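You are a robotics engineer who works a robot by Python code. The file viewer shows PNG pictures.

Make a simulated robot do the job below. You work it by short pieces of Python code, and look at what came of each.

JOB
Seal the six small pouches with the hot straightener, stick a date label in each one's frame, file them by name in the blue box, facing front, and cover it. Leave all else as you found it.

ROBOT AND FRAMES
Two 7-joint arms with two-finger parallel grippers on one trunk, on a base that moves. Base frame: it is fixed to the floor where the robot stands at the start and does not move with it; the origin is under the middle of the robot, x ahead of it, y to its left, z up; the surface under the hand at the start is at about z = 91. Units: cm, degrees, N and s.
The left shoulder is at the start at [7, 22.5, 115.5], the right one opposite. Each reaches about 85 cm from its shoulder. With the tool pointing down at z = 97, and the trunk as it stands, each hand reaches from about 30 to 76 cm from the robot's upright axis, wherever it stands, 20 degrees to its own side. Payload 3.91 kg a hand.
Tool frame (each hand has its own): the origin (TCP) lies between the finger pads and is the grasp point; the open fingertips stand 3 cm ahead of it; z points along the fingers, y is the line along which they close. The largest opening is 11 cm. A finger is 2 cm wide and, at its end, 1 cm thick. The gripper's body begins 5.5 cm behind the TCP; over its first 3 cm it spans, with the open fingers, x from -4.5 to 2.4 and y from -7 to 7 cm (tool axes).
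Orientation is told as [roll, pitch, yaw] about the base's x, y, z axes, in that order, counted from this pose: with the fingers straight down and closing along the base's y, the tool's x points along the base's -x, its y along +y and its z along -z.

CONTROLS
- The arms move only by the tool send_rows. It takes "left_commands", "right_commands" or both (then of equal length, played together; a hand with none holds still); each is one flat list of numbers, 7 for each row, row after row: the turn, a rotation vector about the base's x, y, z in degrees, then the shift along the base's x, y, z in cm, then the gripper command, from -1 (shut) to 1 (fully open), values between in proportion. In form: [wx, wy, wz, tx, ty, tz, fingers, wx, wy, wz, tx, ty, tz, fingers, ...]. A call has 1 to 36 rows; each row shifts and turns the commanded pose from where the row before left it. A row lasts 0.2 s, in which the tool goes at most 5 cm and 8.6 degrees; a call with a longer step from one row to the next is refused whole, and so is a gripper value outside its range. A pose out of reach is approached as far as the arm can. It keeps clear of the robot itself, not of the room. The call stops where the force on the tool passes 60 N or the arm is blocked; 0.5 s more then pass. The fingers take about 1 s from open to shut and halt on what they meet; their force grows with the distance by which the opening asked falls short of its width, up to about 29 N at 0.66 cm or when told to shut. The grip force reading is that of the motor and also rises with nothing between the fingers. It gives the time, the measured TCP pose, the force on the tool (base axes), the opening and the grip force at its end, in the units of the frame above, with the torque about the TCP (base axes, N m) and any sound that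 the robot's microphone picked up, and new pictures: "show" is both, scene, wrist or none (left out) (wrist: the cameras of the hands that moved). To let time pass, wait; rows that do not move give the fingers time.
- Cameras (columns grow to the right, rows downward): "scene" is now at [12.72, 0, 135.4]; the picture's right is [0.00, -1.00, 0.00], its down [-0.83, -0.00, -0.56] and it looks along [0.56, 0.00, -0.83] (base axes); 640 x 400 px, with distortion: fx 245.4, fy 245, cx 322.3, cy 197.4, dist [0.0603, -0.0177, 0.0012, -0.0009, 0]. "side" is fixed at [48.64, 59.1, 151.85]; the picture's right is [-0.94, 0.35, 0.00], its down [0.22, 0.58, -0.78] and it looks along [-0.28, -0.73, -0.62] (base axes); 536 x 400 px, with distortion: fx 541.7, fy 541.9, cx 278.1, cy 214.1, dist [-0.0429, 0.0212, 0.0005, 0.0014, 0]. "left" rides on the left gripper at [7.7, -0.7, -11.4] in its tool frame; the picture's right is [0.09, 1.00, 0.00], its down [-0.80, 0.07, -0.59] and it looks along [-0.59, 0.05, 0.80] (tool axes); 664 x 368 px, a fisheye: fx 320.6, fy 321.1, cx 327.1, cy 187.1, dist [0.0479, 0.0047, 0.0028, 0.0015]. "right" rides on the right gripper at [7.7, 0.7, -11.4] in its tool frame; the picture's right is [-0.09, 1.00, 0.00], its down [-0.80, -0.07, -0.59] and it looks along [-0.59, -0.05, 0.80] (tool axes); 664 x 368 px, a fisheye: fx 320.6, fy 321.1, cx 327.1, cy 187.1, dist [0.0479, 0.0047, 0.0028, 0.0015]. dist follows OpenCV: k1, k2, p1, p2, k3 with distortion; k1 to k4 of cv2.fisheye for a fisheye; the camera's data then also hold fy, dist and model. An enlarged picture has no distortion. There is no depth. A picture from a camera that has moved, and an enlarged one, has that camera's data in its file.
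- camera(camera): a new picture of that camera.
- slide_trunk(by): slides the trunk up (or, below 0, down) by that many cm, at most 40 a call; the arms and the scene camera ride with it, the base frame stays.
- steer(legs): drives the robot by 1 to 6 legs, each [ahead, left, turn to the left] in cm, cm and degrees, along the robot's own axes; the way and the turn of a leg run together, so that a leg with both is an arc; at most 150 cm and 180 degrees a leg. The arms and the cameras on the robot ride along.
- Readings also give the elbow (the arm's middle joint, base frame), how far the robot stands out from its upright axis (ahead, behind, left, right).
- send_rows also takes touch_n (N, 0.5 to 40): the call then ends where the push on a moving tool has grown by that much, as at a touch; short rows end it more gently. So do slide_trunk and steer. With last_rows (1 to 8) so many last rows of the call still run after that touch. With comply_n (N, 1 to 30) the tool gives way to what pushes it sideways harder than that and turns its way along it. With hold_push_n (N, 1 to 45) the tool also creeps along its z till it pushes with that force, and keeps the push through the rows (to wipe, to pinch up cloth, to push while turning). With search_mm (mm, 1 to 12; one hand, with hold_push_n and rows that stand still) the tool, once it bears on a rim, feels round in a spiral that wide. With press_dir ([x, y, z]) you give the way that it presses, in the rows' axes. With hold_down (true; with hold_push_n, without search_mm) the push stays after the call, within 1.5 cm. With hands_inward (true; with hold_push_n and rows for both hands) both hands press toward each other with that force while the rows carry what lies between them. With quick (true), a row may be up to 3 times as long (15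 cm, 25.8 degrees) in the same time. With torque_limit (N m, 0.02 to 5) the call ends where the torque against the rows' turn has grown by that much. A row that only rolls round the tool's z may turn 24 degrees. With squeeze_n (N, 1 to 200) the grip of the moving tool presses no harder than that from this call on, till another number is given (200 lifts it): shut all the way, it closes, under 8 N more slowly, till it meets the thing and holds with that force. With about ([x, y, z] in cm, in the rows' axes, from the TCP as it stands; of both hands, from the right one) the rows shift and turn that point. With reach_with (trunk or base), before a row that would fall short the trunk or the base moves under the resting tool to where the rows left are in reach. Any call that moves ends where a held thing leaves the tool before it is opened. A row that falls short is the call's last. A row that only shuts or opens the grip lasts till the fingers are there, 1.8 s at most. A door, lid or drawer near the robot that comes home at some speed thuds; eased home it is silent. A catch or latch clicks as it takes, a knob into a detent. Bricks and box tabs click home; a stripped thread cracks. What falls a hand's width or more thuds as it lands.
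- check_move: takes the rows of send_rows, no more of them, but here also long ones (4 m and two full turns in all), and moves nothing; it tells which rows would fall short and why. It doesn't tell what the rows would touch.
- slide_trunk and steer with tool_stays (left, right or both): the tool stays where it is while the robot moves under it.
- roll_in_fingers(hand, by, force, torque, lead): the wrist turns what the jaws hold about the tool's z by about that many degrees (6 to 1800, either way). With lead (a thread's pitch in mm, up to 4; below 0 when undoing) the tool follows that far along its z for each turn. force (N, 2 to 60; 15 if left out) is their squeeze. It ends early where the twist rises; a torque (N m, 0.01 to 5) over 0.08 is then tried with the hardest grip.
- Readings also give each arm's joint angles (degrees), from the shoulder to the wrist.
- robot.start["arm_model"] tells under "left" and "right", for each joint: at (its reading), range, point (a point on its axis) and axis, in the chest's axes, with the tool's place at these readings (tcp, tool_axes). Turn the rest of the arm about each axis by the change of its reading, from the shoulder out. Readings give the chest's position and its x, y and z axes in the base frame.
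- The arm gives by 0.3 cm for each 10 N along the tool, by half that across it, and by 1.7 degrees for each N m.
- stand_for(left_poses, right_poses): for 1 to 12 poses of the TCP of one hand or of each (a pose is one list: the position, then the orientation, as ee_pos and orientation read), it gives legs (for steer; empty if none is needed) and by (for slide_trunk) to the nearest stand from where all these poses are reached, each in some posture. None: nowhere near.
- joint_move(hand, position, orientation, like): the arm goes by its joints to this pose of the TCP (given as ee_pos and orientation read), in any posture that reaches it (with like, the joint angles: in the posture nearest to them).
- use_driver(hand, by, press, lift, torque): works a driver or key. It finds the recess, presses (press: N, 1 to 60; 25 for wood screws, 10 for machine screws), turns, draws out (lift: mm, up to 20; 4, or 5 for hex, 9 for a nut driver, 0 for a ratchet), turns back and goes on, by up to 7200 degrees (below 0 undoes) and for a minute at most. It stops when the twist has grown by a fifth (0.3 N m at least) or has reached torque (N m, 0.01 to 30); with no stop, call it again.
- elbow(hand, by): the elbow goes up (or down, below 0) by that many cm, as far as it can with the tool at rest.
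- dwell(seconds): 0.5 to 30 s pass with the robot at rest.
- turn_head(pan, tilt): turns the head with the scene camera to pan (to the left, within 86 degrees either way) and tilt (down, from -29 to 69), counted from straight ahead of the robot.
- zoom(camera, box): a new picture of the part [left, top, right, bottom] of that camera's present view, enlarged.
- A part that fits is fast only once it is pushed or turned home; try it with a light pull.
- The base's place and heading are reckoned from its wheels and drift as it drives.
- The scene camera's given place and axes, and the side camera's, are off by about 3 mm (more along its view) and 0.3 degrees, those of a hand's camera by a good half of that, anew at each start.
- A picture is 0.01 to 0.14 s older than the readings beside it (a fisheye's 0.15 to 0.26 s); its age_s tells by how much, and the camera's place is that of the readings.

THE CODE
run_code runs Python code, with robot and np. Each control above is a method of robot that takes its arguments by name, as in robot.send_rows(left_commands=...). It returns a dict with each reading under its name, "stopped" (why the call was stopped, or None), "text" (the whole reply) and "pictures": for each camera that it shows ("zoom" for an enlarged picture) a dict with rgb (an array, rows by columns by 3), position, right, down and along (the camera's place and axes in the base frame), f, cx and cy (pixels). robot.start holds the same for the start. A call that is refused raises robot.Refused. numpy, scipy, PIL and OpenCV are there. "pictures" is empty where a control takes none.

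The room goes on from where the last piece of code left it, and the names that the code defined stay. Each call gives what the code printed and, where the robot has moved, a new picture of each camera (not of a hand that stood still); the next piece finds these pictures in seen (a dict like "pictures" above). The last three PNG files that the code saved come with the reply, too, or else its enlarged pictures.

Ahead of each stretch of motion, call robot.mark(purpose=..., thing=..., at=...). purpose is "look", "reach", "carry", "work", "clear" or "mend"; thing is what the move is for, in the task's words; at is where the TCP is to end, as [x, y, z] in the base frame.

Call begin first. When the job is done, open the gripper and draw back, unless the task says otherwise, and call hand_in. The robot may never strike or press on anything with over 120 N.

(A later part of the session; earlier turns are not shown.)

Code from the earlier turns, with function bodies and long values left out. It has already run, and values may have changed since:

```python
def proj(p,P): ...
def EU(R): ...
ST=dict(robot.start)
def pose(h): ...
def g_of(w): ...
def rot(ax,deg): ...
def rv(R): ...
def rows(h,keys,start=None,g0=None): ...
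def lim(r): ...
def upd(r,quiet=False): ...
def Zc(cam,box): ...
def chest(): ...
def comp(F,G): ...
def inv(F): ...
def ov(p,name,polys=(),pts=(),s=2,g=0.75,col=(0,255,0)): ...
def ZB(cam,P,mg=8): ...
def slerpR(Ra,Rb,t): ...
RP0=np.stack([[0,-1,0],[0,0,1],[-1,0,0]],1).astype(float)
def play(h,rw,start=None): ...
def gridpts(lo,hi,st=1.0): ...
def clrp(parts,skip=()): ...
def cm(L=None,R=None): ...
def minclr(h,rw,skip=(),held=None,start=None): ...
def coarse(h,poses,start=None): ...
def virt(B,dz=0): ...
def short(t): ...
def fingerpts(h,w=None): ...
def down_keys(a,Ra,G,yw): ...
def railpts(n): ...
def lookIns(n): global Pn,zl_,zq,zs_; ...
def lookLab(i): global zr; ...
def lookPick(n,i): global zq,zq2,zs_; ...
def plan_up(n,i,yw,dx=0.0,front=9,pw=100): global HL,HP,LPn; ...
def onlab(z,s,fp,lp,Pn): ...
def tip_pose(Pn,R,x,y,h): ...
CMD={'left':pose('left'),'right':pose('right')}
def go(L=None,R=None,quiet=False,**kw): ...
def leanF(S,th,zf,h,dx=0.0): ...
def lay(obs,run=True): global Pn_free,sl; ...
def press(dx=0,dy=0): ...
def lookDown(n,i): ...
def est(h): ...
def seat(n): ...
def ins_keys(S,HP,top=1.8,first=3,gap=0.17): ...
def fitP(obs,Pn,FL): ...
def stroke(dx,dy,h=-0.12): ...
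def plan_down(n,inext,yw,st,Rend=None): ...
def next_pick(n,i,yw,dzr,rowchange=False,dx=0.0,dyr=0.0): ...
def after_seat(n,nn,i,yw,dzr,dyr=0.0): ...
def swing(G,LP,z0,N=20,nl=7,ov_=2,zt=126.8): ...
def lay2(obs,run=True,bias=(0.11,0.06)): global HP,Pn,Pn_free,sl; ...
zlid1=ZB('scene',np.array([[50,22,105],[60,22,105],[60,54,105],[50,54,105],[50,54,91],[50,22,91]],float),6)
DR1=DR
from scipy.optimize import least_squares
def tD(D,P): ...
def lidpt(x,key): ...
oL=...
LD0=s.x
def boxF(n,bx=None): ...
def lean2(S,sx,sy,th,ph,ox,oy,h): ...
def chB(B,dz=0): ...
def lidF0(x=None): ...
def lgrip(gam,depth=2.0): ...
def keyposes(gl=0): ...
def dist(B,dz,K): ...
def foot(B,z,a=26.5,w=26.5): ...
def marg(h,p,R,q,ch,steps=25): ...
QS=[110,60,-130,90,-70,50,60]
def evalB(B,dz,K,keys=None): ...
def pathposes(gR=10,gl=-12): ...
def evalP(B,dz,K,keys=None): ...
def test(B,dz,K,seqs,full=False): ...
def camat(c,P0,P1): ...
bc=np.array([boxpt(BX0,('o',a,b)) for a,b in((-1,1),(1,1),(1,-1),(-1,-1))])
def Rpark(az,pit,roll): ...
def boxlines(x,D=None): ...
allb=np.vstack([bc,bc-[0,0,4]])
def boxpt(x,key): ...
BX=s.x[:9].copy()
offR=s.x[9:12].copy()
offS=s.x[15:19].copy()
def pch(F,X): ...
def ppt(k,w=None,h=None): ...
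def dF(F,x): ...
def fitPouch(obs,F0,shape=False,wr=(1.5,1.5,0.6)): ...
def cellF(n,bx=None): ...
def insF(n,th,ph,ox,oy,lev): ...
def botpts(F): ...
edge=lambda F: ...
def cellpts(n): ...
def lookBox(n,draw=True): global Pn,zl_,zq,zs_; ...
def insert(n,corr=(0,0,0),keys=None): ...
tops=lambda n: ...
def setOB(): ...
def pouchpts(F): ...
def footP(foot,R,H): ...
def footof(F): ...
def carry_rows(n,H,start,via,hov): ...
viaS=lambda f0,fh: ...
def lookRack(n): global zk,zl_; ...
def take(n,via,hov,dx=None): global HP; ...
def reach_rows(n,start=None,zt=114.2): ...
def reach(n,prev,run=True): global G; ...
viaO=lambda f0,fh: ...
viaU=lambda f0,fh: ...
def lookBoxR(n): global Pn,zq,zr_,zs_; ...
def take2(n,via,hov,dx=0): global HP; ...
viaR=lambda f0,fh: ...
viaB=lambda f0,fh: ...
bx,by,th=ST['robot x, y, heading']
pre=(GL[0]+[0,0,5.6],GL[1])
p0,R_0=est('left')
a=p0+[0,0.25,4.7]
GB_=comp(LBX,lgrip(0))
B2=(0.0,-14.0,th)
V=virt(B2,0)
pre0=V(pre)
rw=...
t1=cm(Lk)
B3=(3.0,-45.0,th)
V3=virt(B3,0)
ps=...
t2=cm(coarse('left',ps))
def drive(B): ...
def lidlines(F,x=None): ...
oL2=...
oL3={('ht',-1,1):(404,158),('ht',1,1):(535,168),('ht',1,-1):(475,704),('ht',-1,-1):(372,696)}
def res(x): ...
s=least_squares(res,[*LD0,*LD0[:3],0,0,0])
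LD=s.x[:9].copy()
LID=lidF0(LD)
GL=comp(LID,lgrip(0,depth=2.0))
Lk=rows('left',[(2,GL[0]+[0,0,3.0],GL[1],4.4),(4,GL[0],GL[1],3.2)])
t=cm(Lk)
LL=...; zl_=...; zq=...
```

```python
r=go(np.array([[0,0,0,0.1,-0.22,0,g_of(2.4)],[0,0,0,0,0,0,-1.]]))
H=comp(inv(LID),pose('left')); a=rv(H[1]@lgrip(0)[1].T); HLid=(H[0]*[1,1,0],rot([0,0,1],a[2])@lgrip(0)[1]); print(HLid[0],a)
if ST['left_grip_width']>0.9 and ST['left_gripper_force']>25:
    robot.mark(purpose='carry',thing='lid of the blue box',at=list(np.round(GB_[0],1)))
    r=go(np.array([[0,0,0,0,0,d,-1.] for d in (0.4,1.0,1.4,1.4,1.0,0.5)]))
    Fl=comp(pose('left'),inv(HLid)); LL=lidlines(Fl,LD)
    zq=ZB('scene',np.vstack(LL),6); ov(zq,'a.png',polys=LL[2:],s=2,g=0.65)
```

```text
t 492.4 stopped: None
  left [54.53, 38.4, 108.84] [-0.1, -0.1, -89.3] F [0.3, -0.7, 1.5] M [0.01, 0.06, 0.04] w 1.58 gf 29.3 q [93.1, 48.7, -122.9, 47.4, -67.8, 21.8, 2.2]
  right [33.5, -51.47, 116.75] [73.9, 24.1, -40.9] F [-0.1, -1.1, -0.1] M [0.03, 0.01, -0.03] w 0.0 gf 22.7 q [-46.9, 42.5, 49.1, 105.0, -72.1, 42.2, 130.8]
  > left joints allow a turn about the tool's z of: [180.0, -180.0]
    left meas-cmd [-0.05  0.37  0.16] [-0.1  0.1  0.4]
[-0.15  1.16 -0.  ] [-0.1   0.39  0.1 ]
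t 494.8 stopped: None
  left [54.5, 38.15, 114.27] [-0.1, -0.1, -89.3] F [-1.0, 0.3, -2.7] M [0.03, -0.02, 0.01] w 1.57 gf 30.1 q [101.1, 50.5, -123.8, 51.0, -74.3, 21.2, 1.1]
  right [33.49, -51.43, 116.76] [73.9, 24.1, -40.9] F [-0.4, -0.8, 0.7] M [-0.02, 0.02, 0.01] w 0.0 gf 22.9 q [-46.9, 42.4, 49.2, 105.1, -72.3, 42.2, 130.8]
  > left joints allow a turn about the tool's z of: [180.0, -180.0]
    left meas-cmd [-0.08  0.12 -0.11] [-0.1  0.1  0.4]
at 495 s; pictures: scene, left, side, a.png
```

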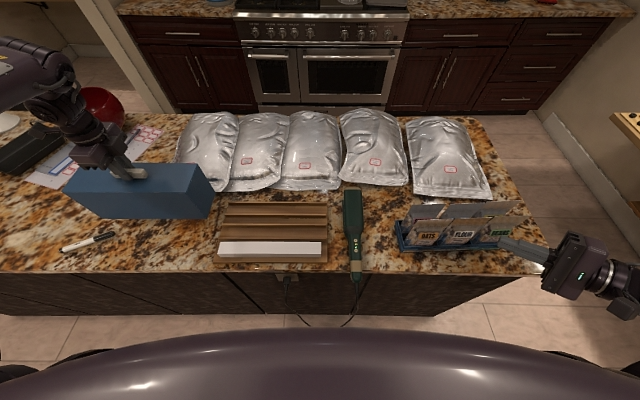

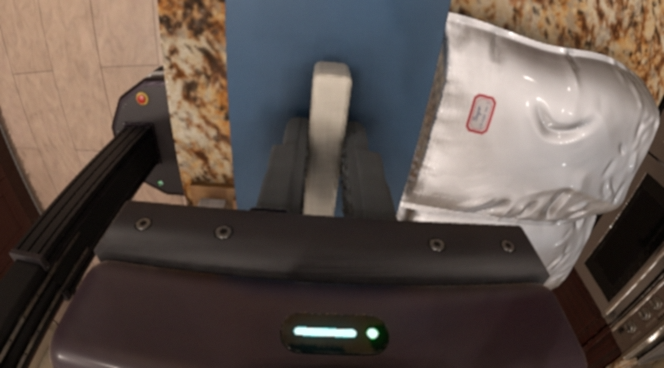

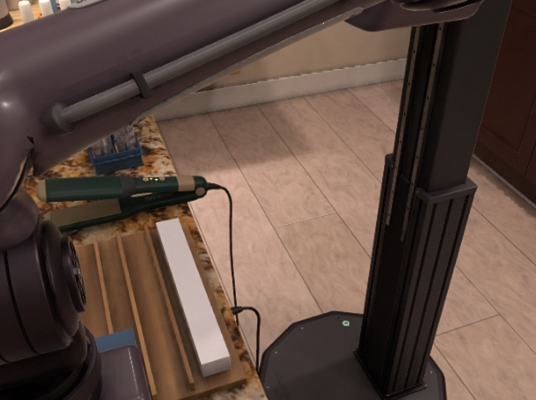

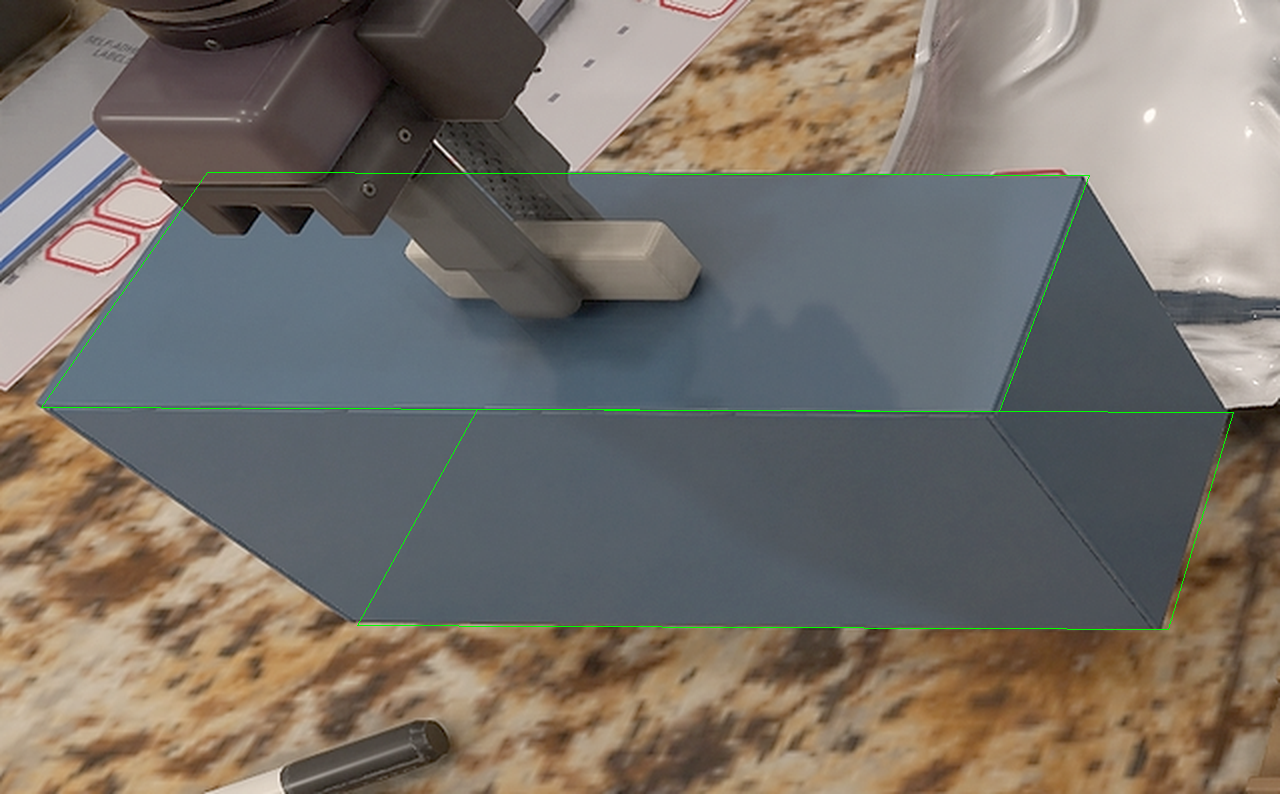

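```python
B3=(3.0,-45.0,ST['robot x, y, heading'][2]); V3=virt(B3,0)
def lidAt(dz,bx=None):
    x=BX if bx is None else bx
    return (np.array([x[0],x[1],x[8]+(LD[8]-91)+dz]),rot('z',x[2])@RP0)
T1=V3(comp(lidAt(16.2),HLid)); p0,R_0=est('left'); print(T1[0])
Lk=rows('left',[(5,[53.3,26,118.6],slerpR(R_0,T1[1],0.2),None),(6,[49.5,2,125.3],slerpR(R_0,T1[1],0.65),None),(8,T1[0],T1[1],None)],start=(p0,R_0))
def lidclr(rw,start):
    X=np.vstack([gridpts([-15.45,-16.7,-5.05],[15.45,-16.69,5.05],1.0),gridpts([-15.45,-16.7,-5.05],[15.45,-2.4,5.05],2.5)])
    return [clrp({'lid':pch(comp(P,inv(HLid)),X)},skip=['lid','counter'])[0] for P in play('left',rw,start)]
cl=lidclr(Lk,(p0,R_0)); t=cm(Lk); print(lim(Lk),short(t),cl)
if t.startswith('every') and min(cl)[0]>2.0 and lim(Lk)[2]<=5:
    robot.mark(purpose='carry',thing='lid of the blue box',at=list(np.round(comp(lidAt(0),HLid)[0],1)))
    r=go(Lk)
    if r['stopped'] is None:
        r=drive(B3)
        Fl=comp(pose('left'),inv(HLid)); LL=lidlines(Fl,LD)
        zA=ZB('scene',np.vstack(LL+[allb]),6); ov(zA,'a.png',polys=LL[2:]+boxlines(BX)[:2],s=2,g=0.6)
        zR=Zc('right',[160,0,420,160]); ov(zR,'b.png',polys=LL[2:]+boxlines(BX)[:2],s=1.5,g=0.55)
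        zS=ZB('side',np.vstack([allb,LL[3]]),10); ov(zS,'c.png',polys=[X+offS[:3] for X in LL[3:]+boxlines(BX)[:2]],s=2,g=0.6)
```

```text
[ 44.29 -20.81 127.85]
(19, np.float64(0.2), np.float64(4.6)) OK [(2.6, 'lid', 'bags'), (2.7, 'lid', 'bags'), (3.0, 'lid', 'bags'), (3.2, 'lid', 'bags'), (3.5, 'lid', 'bags'), (4.0, 'lid', 'bags'), (4.9, 'lid', 'bags'), (6.1, 'lid', 'bags'), (7.4, 'lid', 'bags'), (8.5, 'lid', 'bags'), (9.1, 'lid', 'str3'), (7.4, 'lid', 'str3'), (7.2, 'lid', 'str3'), (7.6, 'lid', 'str3'), (7.9, 'lid', 'str3'), (7.5, 'lid', 'OATSf'), (5.1, 'lid', 'SUGARf'), (3.6, 'lid', 'OATSf'), (2.9, 'lid', 'OATSf')]
t 499.8 stopped: None
  left [44.48, -20.67, 127.73] [-0.1, -0.3, -87.0] F [0.0, 0.2, -2.9] M [0.01, -0.01, -0.04] w 1.57 gf 28.9 q [124.4, -1.7, -110.7, 88.2, -68.9, 35.0, 92.4]
  right [33.39, -51.56, 116.76] [74.0, 24.2, -40.7] F [0.2, -0.1, -0.8] M [0.02, -0.01, 0.01] w 0.0 gf 23.2 q [-46.8, 42.2, 49.3, 105.5, -72.3, 41.9, 131.1]
  > left joints allow a turn about the tool's z of: [170.0, -80.0]
    left meas-cmd [ 0.15  0.2  -0.18] [-0.3  0.1 -0.1]
t 502.1 stopped: None
  left [47.49, -52.7, 127.8] [-0.2, -0.1, -87.6] F [-0.5, 0.0, -2.4] M [0.03, 0.01, 0.0] w 1.57 gf 29.1 q [124.4, -1.2, -110.7, 88.8, -68.8, 34.8, 92.5]
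  right [36.3, -83.66, 116.7] [73.8, 24.1, -41.3] F [-0.2, -0.8, 0.6] M [0.01, -0.02, 0.02] w 0.0 gf 22.2 q [-46.8, 41.9, 49.4, 106.1, -72.2, 41.6, 131.3]
[3.03, -45.47, 0.0] [3.66, -46.24, 143.86]
at 502 s; pictures: scene, right, left, side, a.png, b.png, c.png
```

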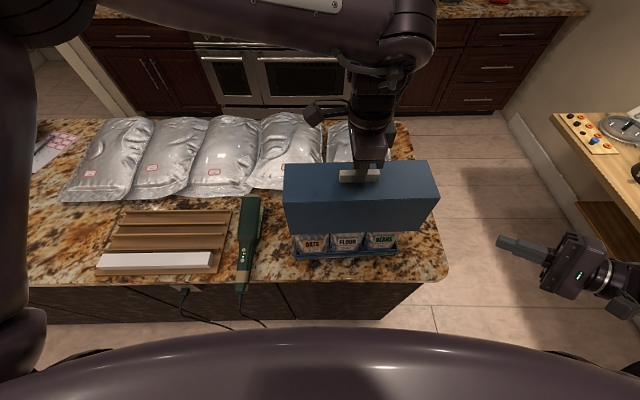

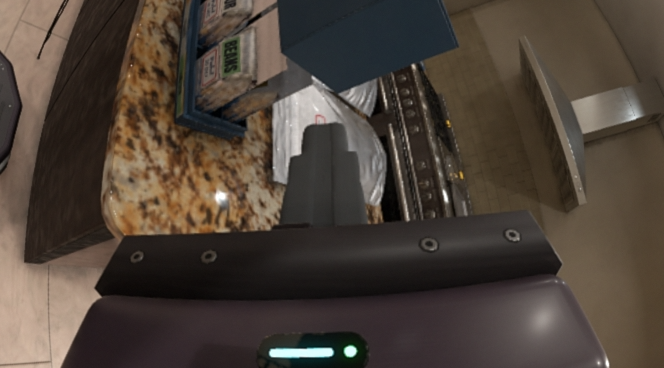

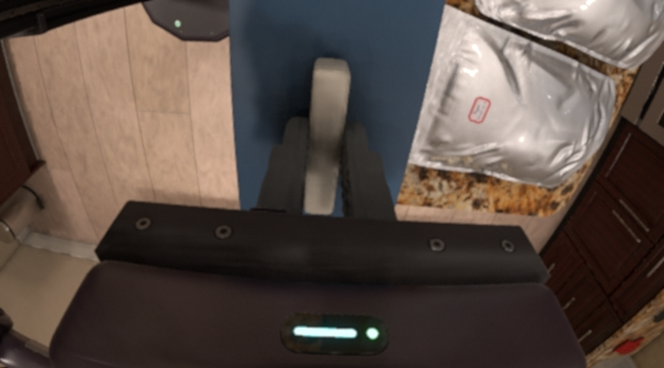

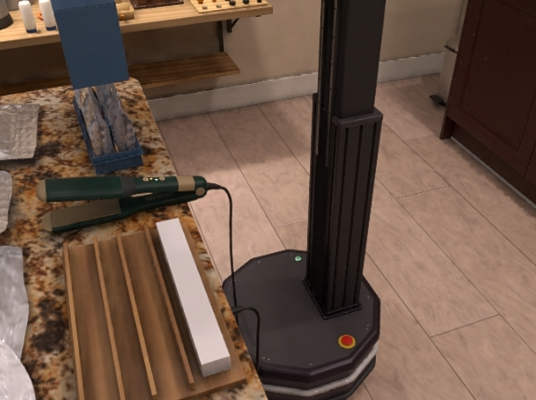

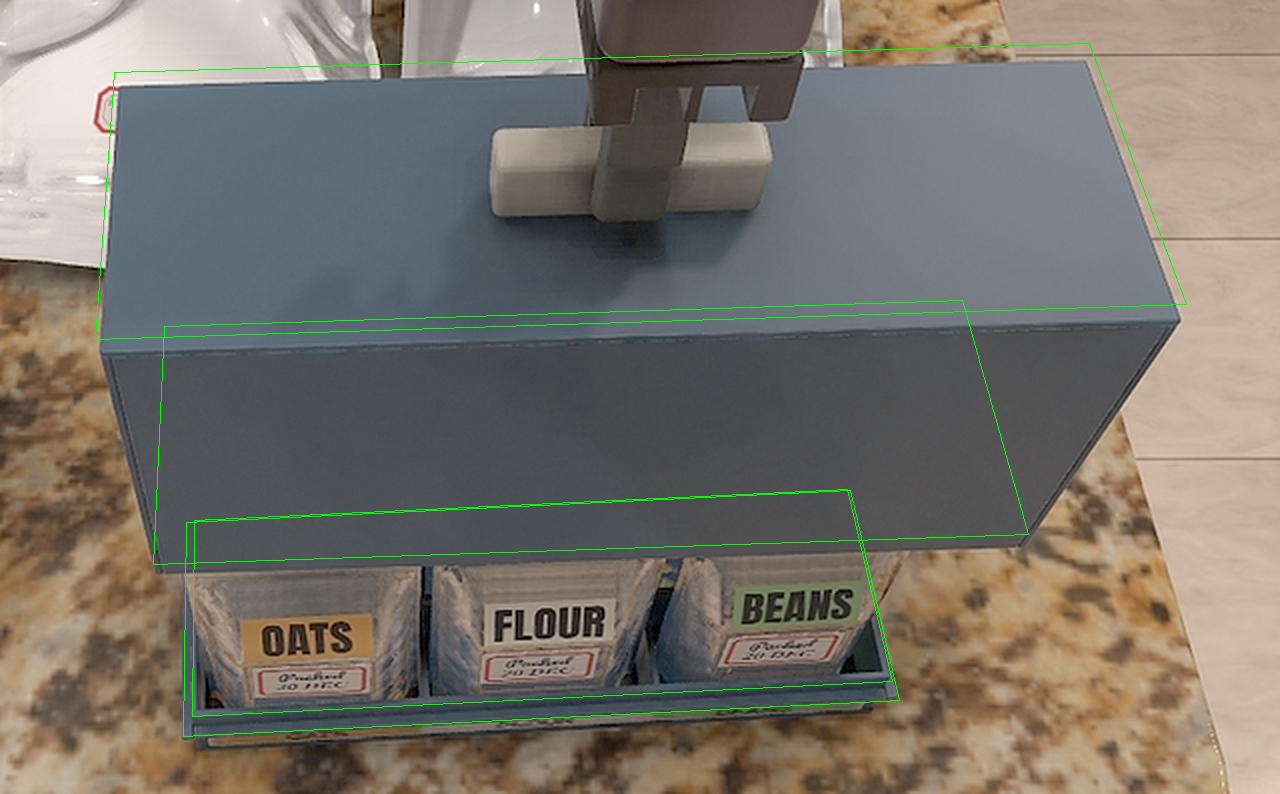

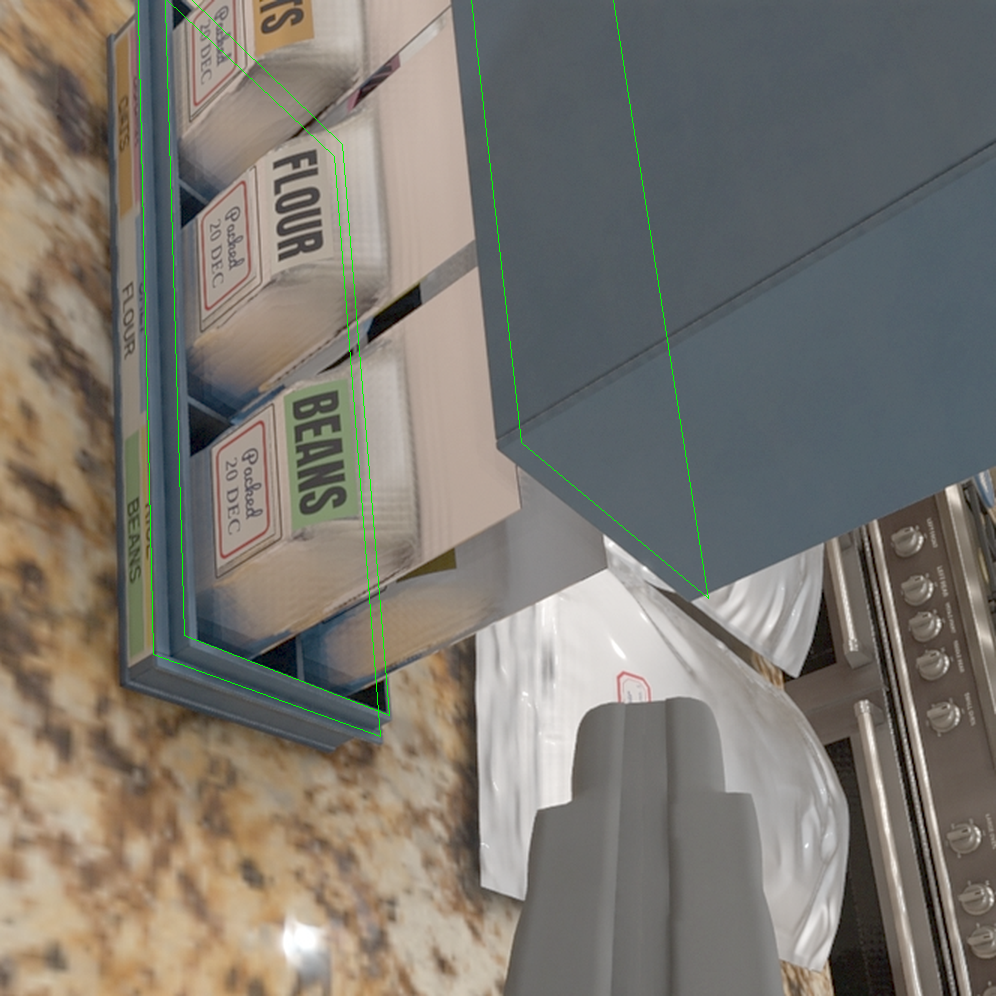

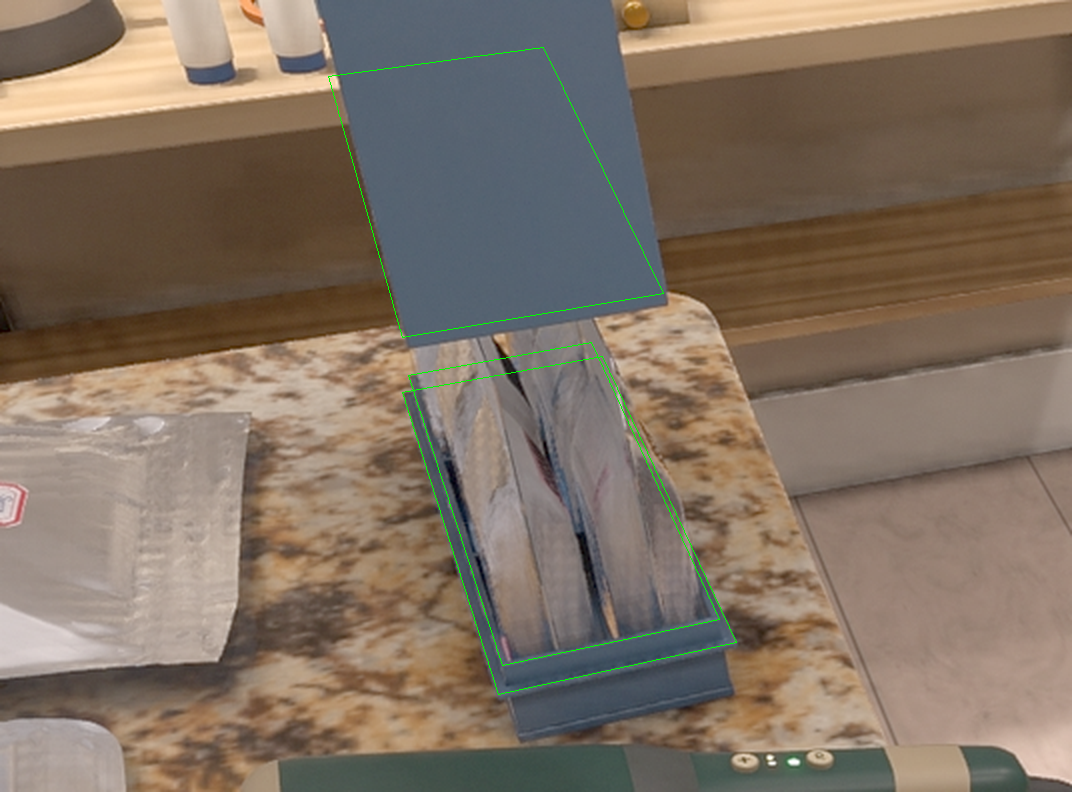

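```python
zA2=ZB('scene',np.vstack([bc[[0,3]],bc[[0,3]]-[0,0,4],LL[3][:2]]),5); ov(zA2,'a.png',s=2,g=0.55)
zR2=Zc('right',[165,40,340,150]); ov(zR2,'b.png',s=1.6,g=0.5)
zS2=ZB('side',np.vstack([bc[[0,1]],bc[[0,1]]-[0,0,4],LL[3][[0,3]]]),8); ov(zS2,'c.png',s=2.2,g=0.55)
```

```text
at 502 s; pictures: a.png, b.png, c.png
```

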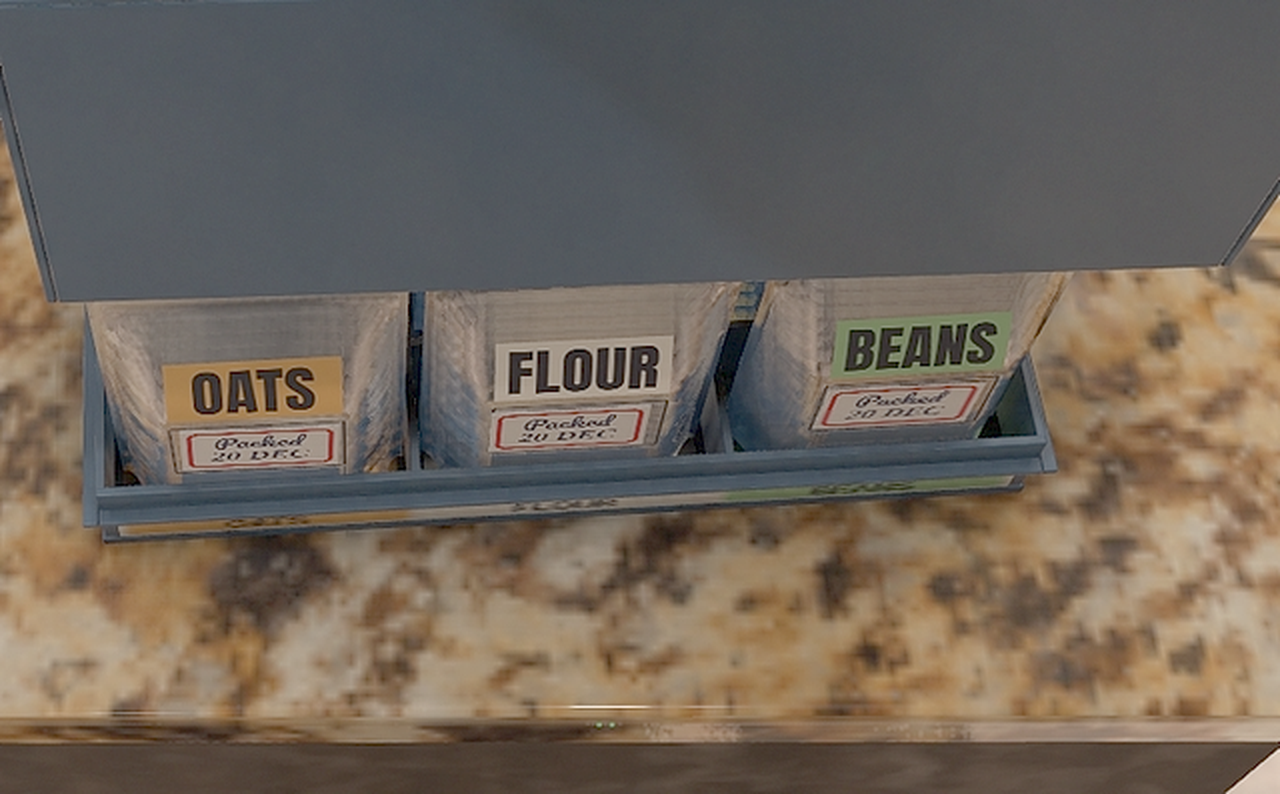

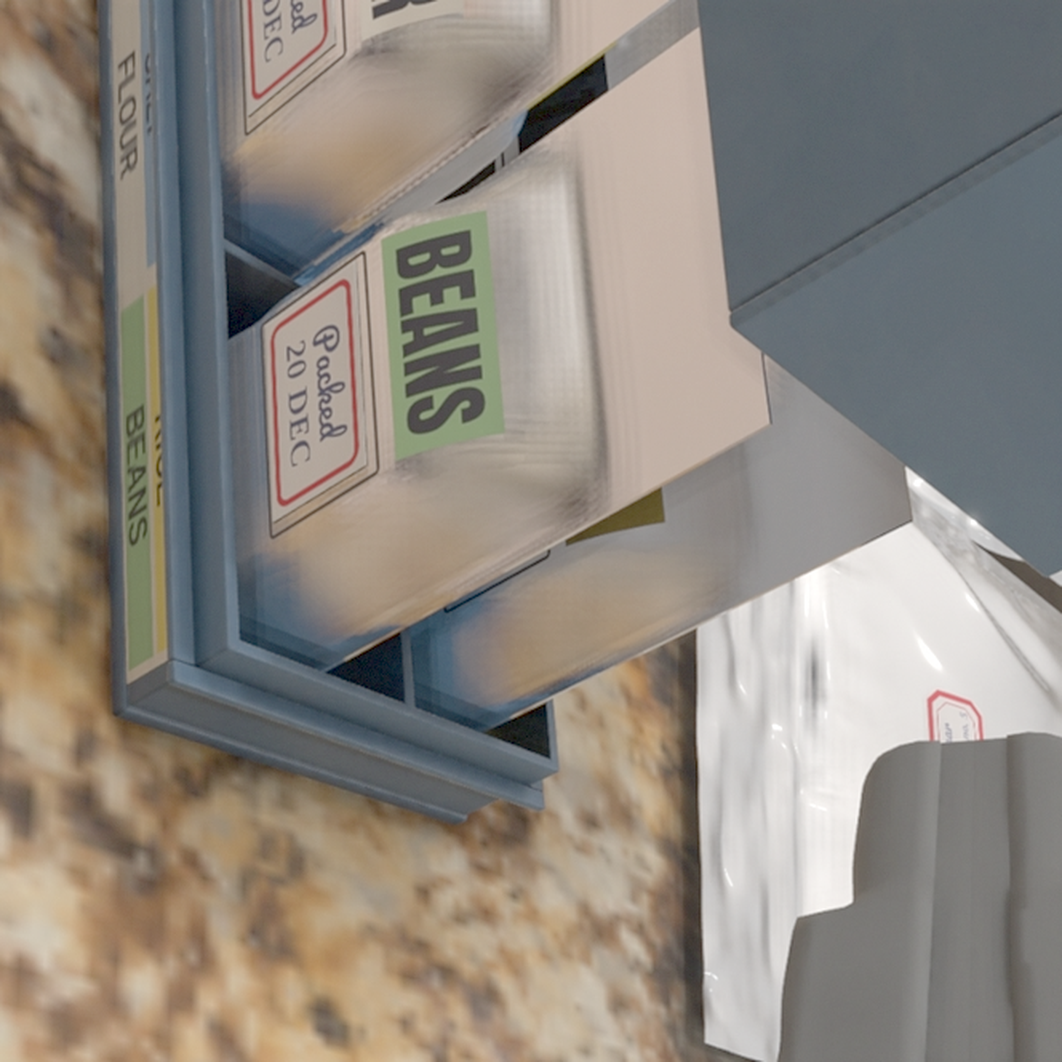

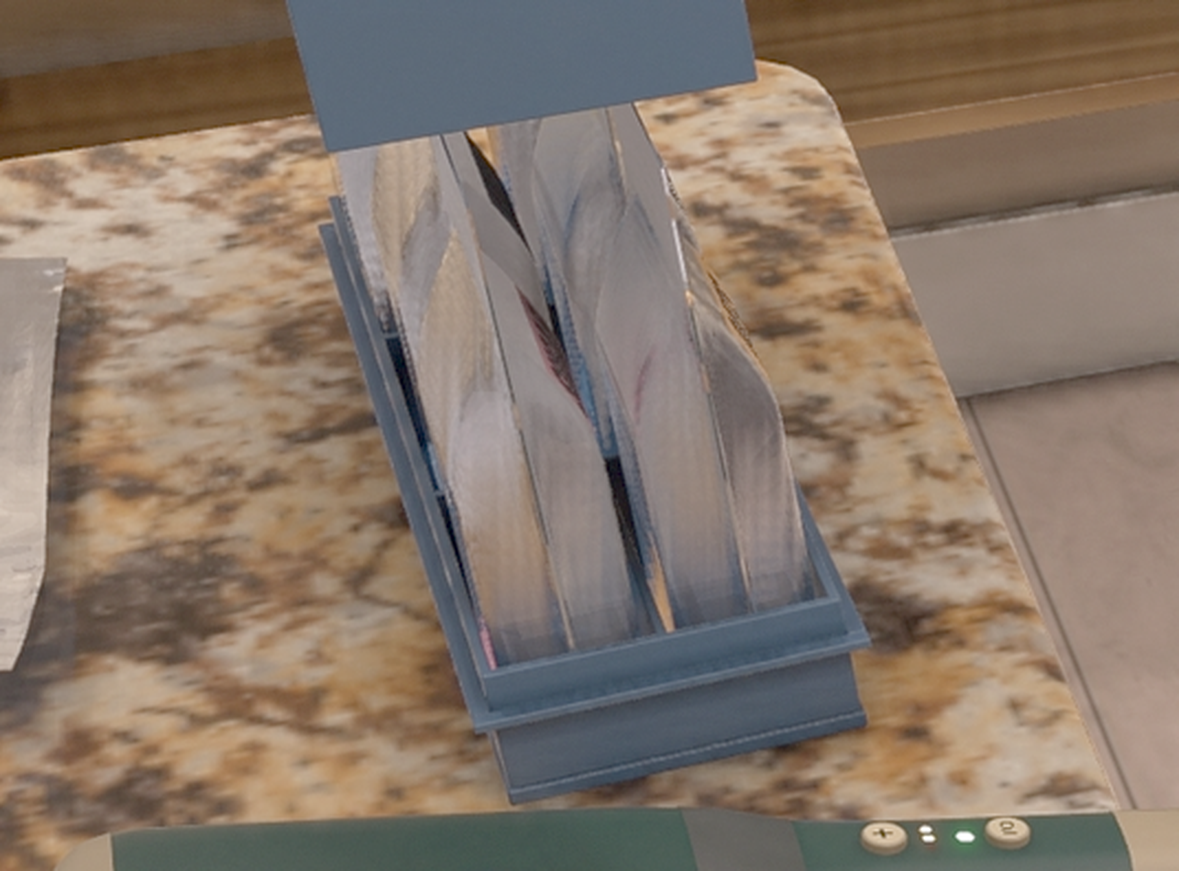

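```python
def lpt(k,dims):
    L,W,Hh=dims; kind,a,b=k   # a -1 near, b +1 left
    return [-b*L/2,(LD[3]-LD[8])-(Hh if kind=='b' else 0),-a*W/2]
def fitLB(views,F0,b0,free=False,wr=1.0):
    d0=np.array([LD[4],LD[5],LD[3]-91])
    def un(x):
        b=b0.copy(); b[:3]+=x[6:9]; return dF(F0,x[:6]),b,d0+x[15:18]
    def res(x):
        F,b,dims=un(x); e=[]
        for p,s_,ob,ol in views:
            off={'scene':np.zeros(3),'right':offR+x[9:12],'side':offS[:3]+x[12:15]}[p['cam']]
            for X,v in [(boxpt(b,k),v) for k,v in ob.items()]+[(pch(F,lpt(k,dims)),v) for k,v in ol.items()]:
                X=X+off; e.append((proj(p,X)[0]-np.array(v)/s_)*np.linalg.norm(X-p['position'])/p['f']/0.04)
        return np.r_[np.ravel(e),x[:3]/1.0,x[3:6]*wr,x[6:9]/1.0,x[9:12]/0.2,x[12:14]/0.5,x[14]/0.08,x[15:18]/(0.2 if free else 0.001)]
    s=least_squares(res,np.zeros(18)); F,b,dims=un(s.x)
    print('res',np.round(s.fun[:-18]*4).astype(int).tolist()); print('box',b[:3],'offR',s.x[9:12],'offS',s.x[12:15],'dims',dims)
    X=comp(inv((np.array([b[0],b[1],b[3]]),rot('z',b[2])@RP0)),F); print('lid bottom over the rim (right,up,front)',pch(X,lpt(('b',0,0),dims)),'turn',rv(X[1]))
    return F,b,dims
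views=[(zA2,2,{('o',-1,1):(96,495),('o',-1,-1):(1048,443),('f',-1,1):(83,525),('f',-1,-1):(1058,471),('i',-1,1):(105,487),('i',-1,-1):(1037,435),('j',-1,1):(415,470),('j',-1,-1):(728,453)},{('b',-1,1):(48,302),('b',-1,-1):(1229,264)}),
(zA,2,{},{('t',-1,1):(101,353),('t',1,1):(119,87),('t',1,-1):(1087,61),('t',-1,-1):(1180,321)}),
(zR2,1.6,{('o',-1,-1):(228,647),('o',1,-1):(558,768),('i',-1,-1):(241,640),('i',1,-1):(549,757),('f',-1,-1):(174,679),('f',1,-1):(544,797)},{('b',-1,-1):(731,324),('b',1,-1):(1050,575)}),
(zS2,2.2,{('o',-1,1):(840,600),('o',1,1):(483,677),('o',1,-1):(330,198),('f',-1,1):(871,641),('f',1,1):(474,726),('f',1,-1):(318,225)},{('b',1,1):(329,153),('b',-1,1):(757,79)})]
F,b,dims=fitLB(views,Fl,BX,True); H=comp(inv(F),pose('left')); print(H[0],rv(H[1]@lgrip(0)[1].T))
```

```text
res [-2, 1, 2, 5, 2, -8, 0, -2, -2, -3, 2, 5, 4, -1, 7, 0, 6, -3, 0, 9, -9, -2, 0, -2, -4, -3, -5, 4, -1, -9, -2, 4, -4, -10, -2, -2, 7, -12, -3, 20, 7, 4, -2, 8, 7, 1, 2, 4, -14, 2, -2, -5, 8, 0, -6, 4, 5, -9, 1, 3]
box [ 47.56 -52.19   3.47] offR [-0.01 -0.16 -0.29] offS [-0.08 -0.21 -0.08] dims [30.62 10.01 14.3 ]
lid bottom over the rim (right,up,front) [ 0.67 14.65  0.38] turn [ 0.01 -1.57  0.31]
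[-0.06  1.56 -0.28] [-0.22  0.5  -0.21]
at 502 s; pictures: none, as the robot has not moved
```

```python
views[2]=(zR2,1.6,views[2][2],{('b',-1,-1):(731,324)}); views.append((zR,1.5,{},{('b',1,-1):(692,600),('b',-1,-1):(497,442)}))
F,b,dims=fitLB(views,Fl,BX,True); BXn=b.copy(); LDIM=dims.copy()
HLid=comp(inv(F),pose('left')); print(HLid[0],rv(HLid[1]@lgrip(0)[1].T))
def lidT(h,right=0,front=0,roll=0,pitch=0,bx=None):
    """lid frame with the middle of its lower edge h over the rim"""
    x=BXn if bx is None else bx; R=rot([0,0,1],roll)@rot([1,0,0],pitch); e=np.array(lpt(('b',0,0),LDIM))
    return comp((np.array([x[0],x[1],x[3]]),rot('z',x[2])@RP0),(np.array([right,h,front])-R@e,R))
def lookLid():
    global zA,zA2,zR2,zS2,Fl
    Fl=comp(pose('left'),inv(HLid)); bot=pch(Fl,[lpt(('b',a,b_),LDIM) for a,b_ in((-1,1),(-1,-1),(1,-1),(1,1),(-1,1))]); bl=boxlines(BXn)
    zA2=ZB('scene',np.vstack([bl[1][[0,3]],bot[:2]]),5); ov(zA2,'a.png',s=2,g=0.55)
    zR2=ZB('right',np.vstack([bl[1][[2,3]],bot[[1,2]]]),14); ov(zR2,'b.png',s=1.6,g=0.5)
    zS2=ZB('side',np.vstack([bl[1][[0,1]],bot[[0,3]]]),10); ov(zS2,'c.png',s=2.2,g=0.55)
    top=pch(Fl,[lpt(('t',a,b_),LDIM) for a,b_ in((-1,1),(-1,-1),(1,-1),(1,1))]); zA=ZB('scene',np.vstack([top,bot]),5)
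    for p,s_,off in((zA2,2,0),(zR2,1.6,offR),(zS2,2.2,offS[:3])): print(p['cam'],'lid',np.round(proj(p,bot[:4]+off)*s_).tolist(),'flange',np.round(proj(p,bl[1][[0,3,2,1]]+off)*s_).tolist())
T1=comp(lidT(13.3,right=-0.1),HLid); Lk=rows('left',[(4,T1[0],T1[1],None)],start=pose('left')); print(Lk.sum(0))
robot.mark(purpose='carry',thing='lid of the blue box',at=list(np.round(comp(lidT(-1.06),HLid)[0],1)))
r=go(Lk); lookLid()
```

```text
res [-2, 0, 2, 4, 2, -8, 0, -3, -2, -3, 3, 5, 4, -2, 7, -1, 7, -2, 0, 12, -11, -2, 0, -3, -4, -3, -6, 5, -2, -10, -2, 4, -5, -11, -2, -2, 6, -12, -3, 20, 5, -4, 7, 1, 2, 4, -15, 2, -2, -5, 9, 0, -6, 4, 5, -9, 1, 2, -3, 6, 5, 11]
box [ 47.56 -52.19   3.48] offR [-0.03 -0.17 -0.28] offS [-0.08 -0.22 -0.09] dims [30.59 10.02 14.3 ]
lid bottom over the rim (right,up,front) [ 0.66 14.67  0.41] turn [-0.02 -1.67  0.39]
[-0.04  1.54 -0.29] [-0.18  0.59 -0.29]
[ 0.39  0.    1.67  0.36  0.67 -1.37 -4.  ]
t 504.1 stopped: None
  left [47.79, -51.84, 126.41] [-0.2, 0.4, -86.1] F [0.4, -0.2, -2.9] M [-0.01, 0.01, 0.01] w 1.57 gf 28.8 q [122.8, -1.4, -111.7, 88.4, -68.6, 33.5, 93.4]
  right [36.26, -83.57, 116.73] [73.8, 24.1, -41.3] F [-0.1, -0.7, -0.3] M [-0.01, 0.02, -0.01] w 0.0 gf 23.1 q [-46.8, 42.2, 49.3, 105.5, -72.3, 41.9, 131.0]
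  > left joints allow a turn about the tool's z of: [180.0, -80.0]
    left meas-cmd [-0.06  0.19 -0.02] [ 0.1  0.  -0.2]
scene lid [[47.0, 325.0], [1237.0, 270.0], [1146.0, -52.0], [56.0, -5.0]] flange [[106.0, 530.0], [1116.0, 478.0], [1045.0, 183.0], [109.0, 229.0]]
right lid [[538.0, -931.0], [675.0, 330.0], [987.0, 562.0], [825.0, -498.0]] flange [[121.0, -463.0], [153.0, 666.0], [522.0, 798.0], [444.0, -161.0]]
side lid [[789.0, 95.0], [537.0, -385.0], [128.0, -325.0], [295.0, 183.0]] flange [[900.0, 674.0], [640.0, 123.0], [255.0, 193.0], [442.0, 775.0]]
at 504 s; pictures: scene, left, side, a.png, b.png, c.png
```

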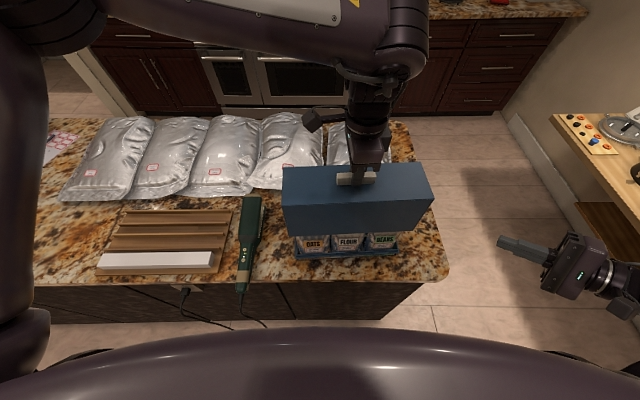

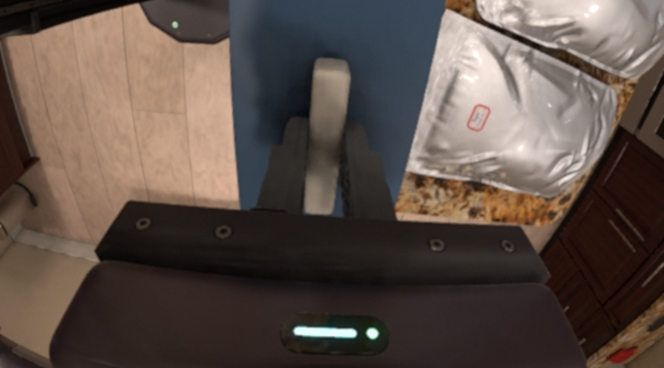

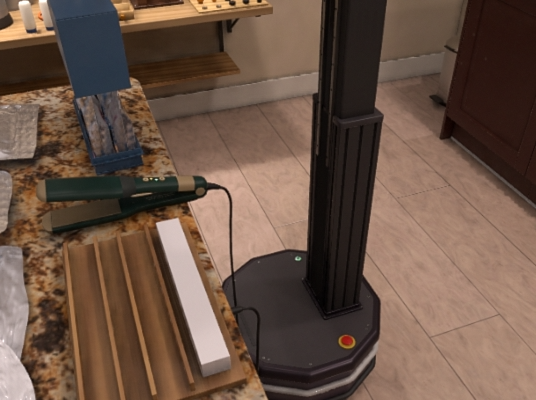

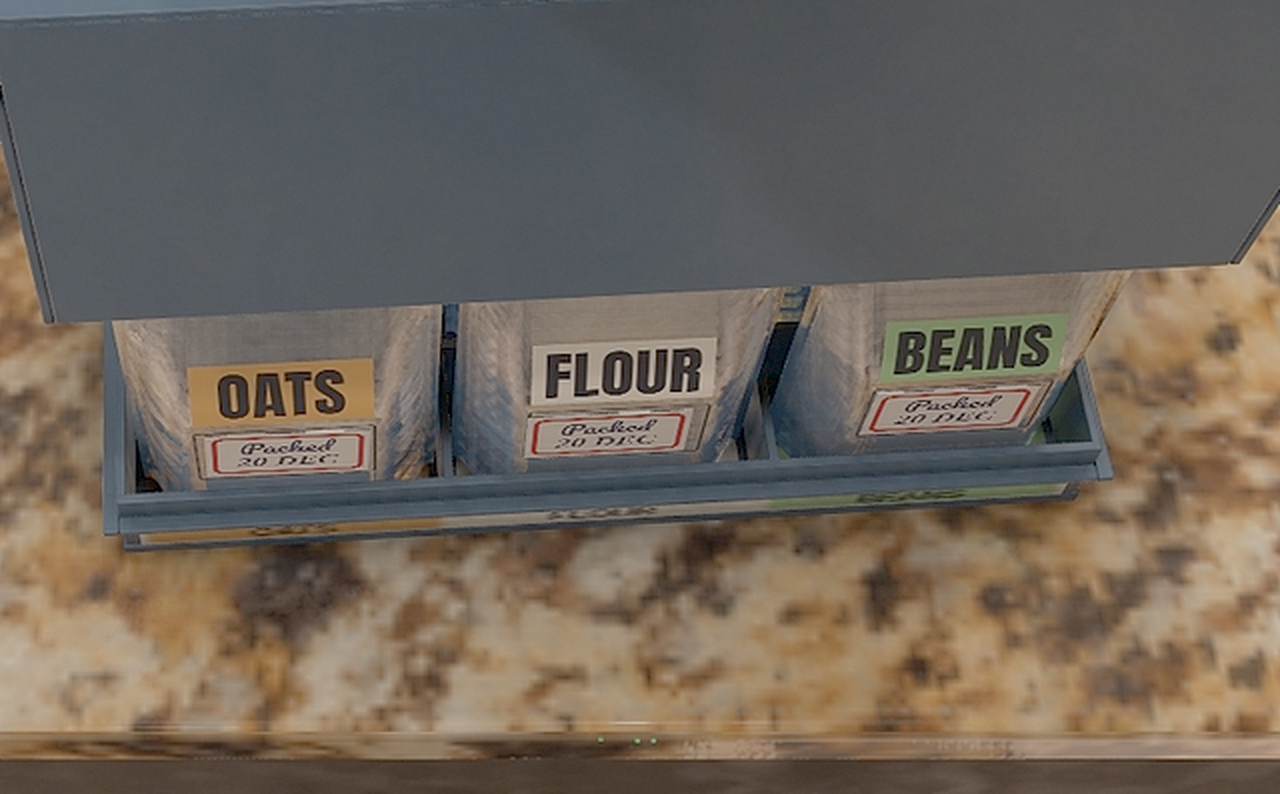

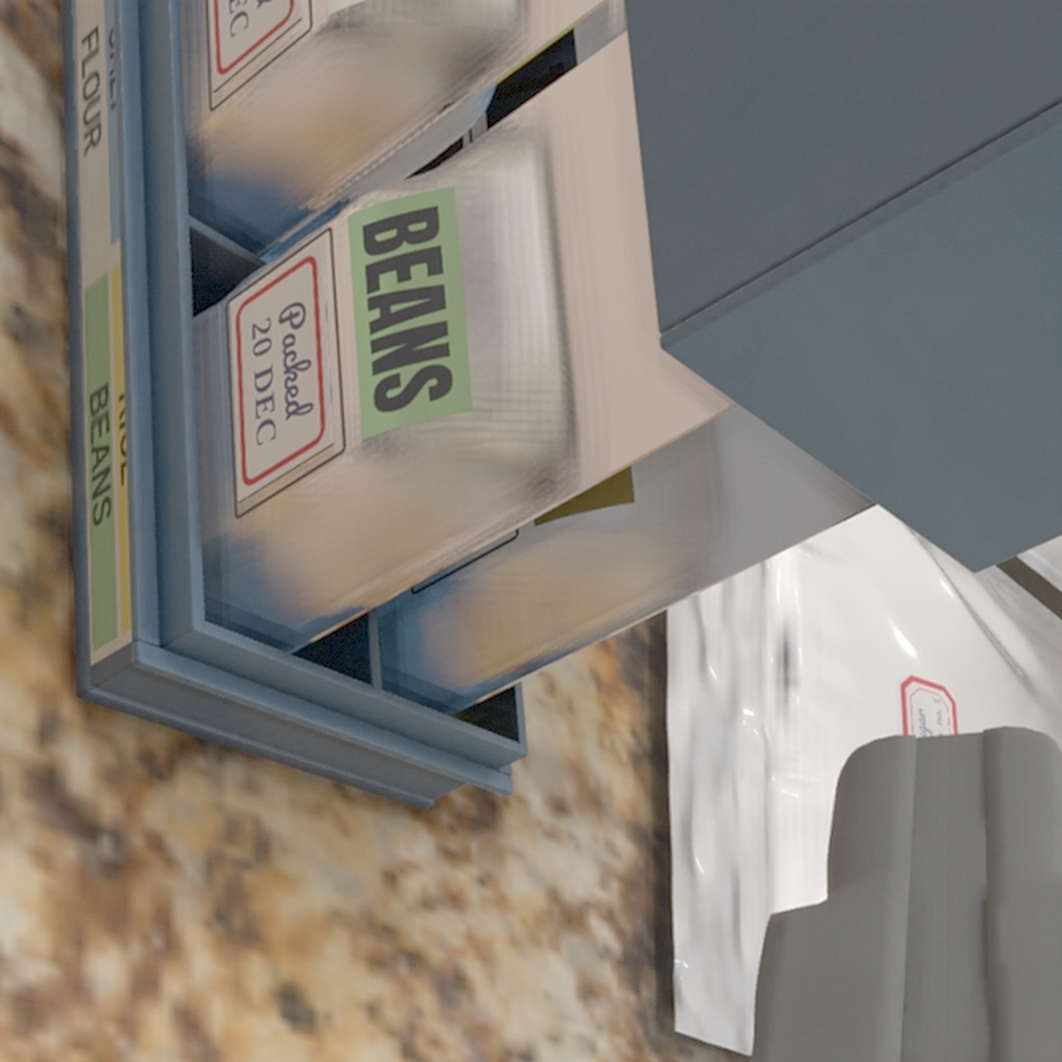

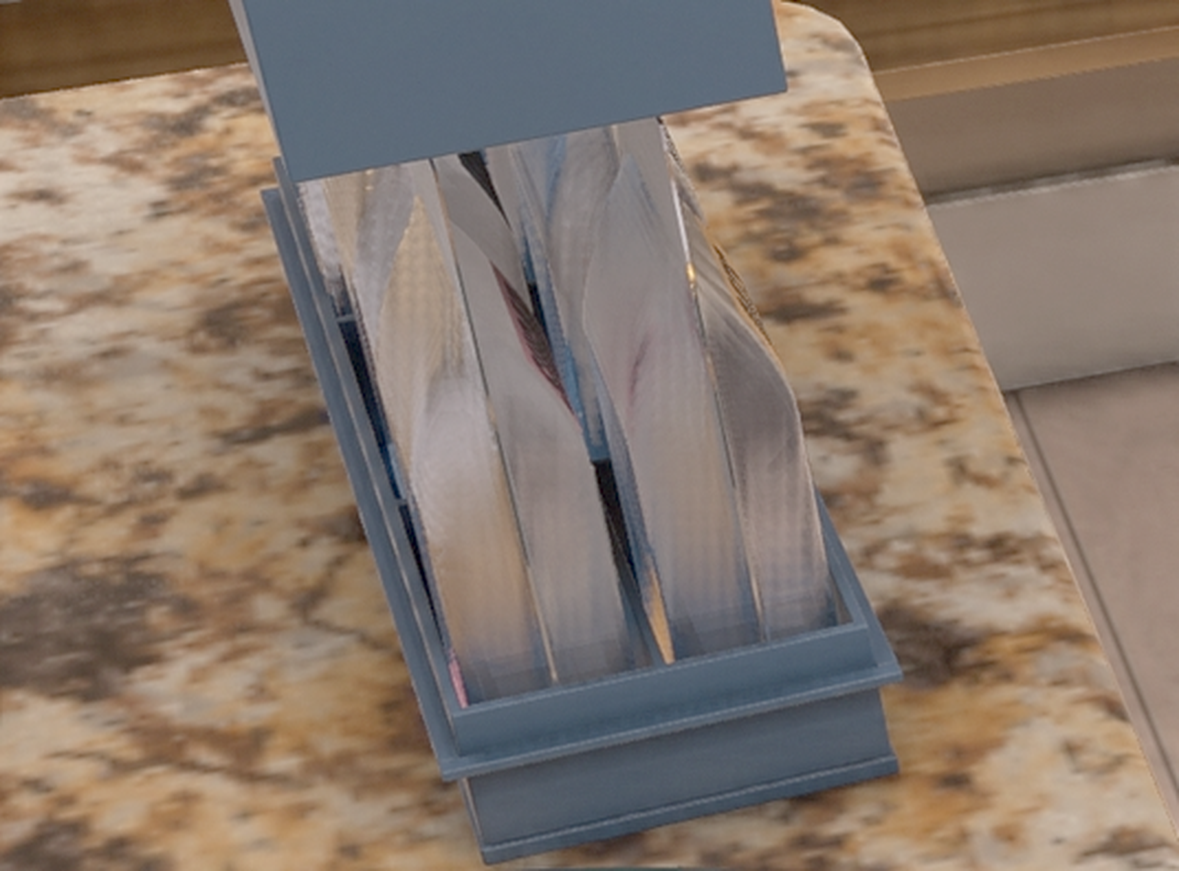

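```python
views=[(zA2,2,{('o',-1,1):(117,503),('o',-1,-1):(1103,451),('f',-1,1):(104,534),('f',-1,-1):(1113,479)},{('b',-1,1):(44,323),('b',-1,-1):(1238,263)}),
(zR2,1.6,{('o',-1,-1):(192,629),('o',1,-1):(527,752),('f',-1,-1):(137,661),('f',1,-1):(512,781)},{('b',-1,-1):(661,347),('b',1,-1):(976,572)}),
(zS2,2.2,{('o',-1,1):(867,625),('o',1,1):(453,714),('o',1,-1):(273,159),('f',-1,1):(902,673),('f',1,1):(443,771),('f',1,-1):(261,191)},{('b',1,1):(292,183),('b',-1,1):(787,91)})]
F,b,dims=fitLB(views,Fl,BXn,True); F2,b2,d2=fitLB(views,Fl,BXn,False)
X=comp(inv((np.array([BXn[0],BXn[1],BXn[3]]),rot('z',BXn[2])@RP0)),Fl); print('by arm',pch(X,lpt(('b',0,0),LDIM)),rv(X[1]))
```

```text
res [-4, 1, 2, 4, -2, -8, 2, 1, 0, 0, 0, 1, -2, -12, -3, 5, 6, -14, -2, 23, 3, 1, -2, -1, 7, 1, 1, 4, -9, -1, 0, -6, 6, 0, -5, -1, -1, -1, 2, 1]
box [ 47.52 -52.12   3.46] offR [-0.11  0.2  -0.22] offS [-0.06 -0.38 -0.1 ] dims [30.84 10.1  14.27]
lid bottom over the rim (right,up,front) [-0.23 13.16 -0.21] turn [-0.05  0.31 -0.63]
res [-4, 1, 2, 5, -2, -8, 2, 1, 0, -1, 1, 1, -2, -12, -3, 6, 6, -14, -1, 24, 3, 1, -3, -2, 7, 1, 1, 4, -9, -1, 1, -6, 6, 0, -6, -1, 0, -2, 0, 2]
box [ 47.52 -52.12   3.46] offR [-0.11  0.19 -0.21] offS [-0.05 -0.37 -0.09] dims [30.84 10.07 14.26]
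lid bottom over the rim (right,up,front) [-0.23 13.16 -0.2 ] turn [-0.02  0.29 -0.62]
by arm [-0.33 13.28  0.05] [-0.02 -0.17 -0.11]
at 504 s; pictures: none, as the robot has not moved
```

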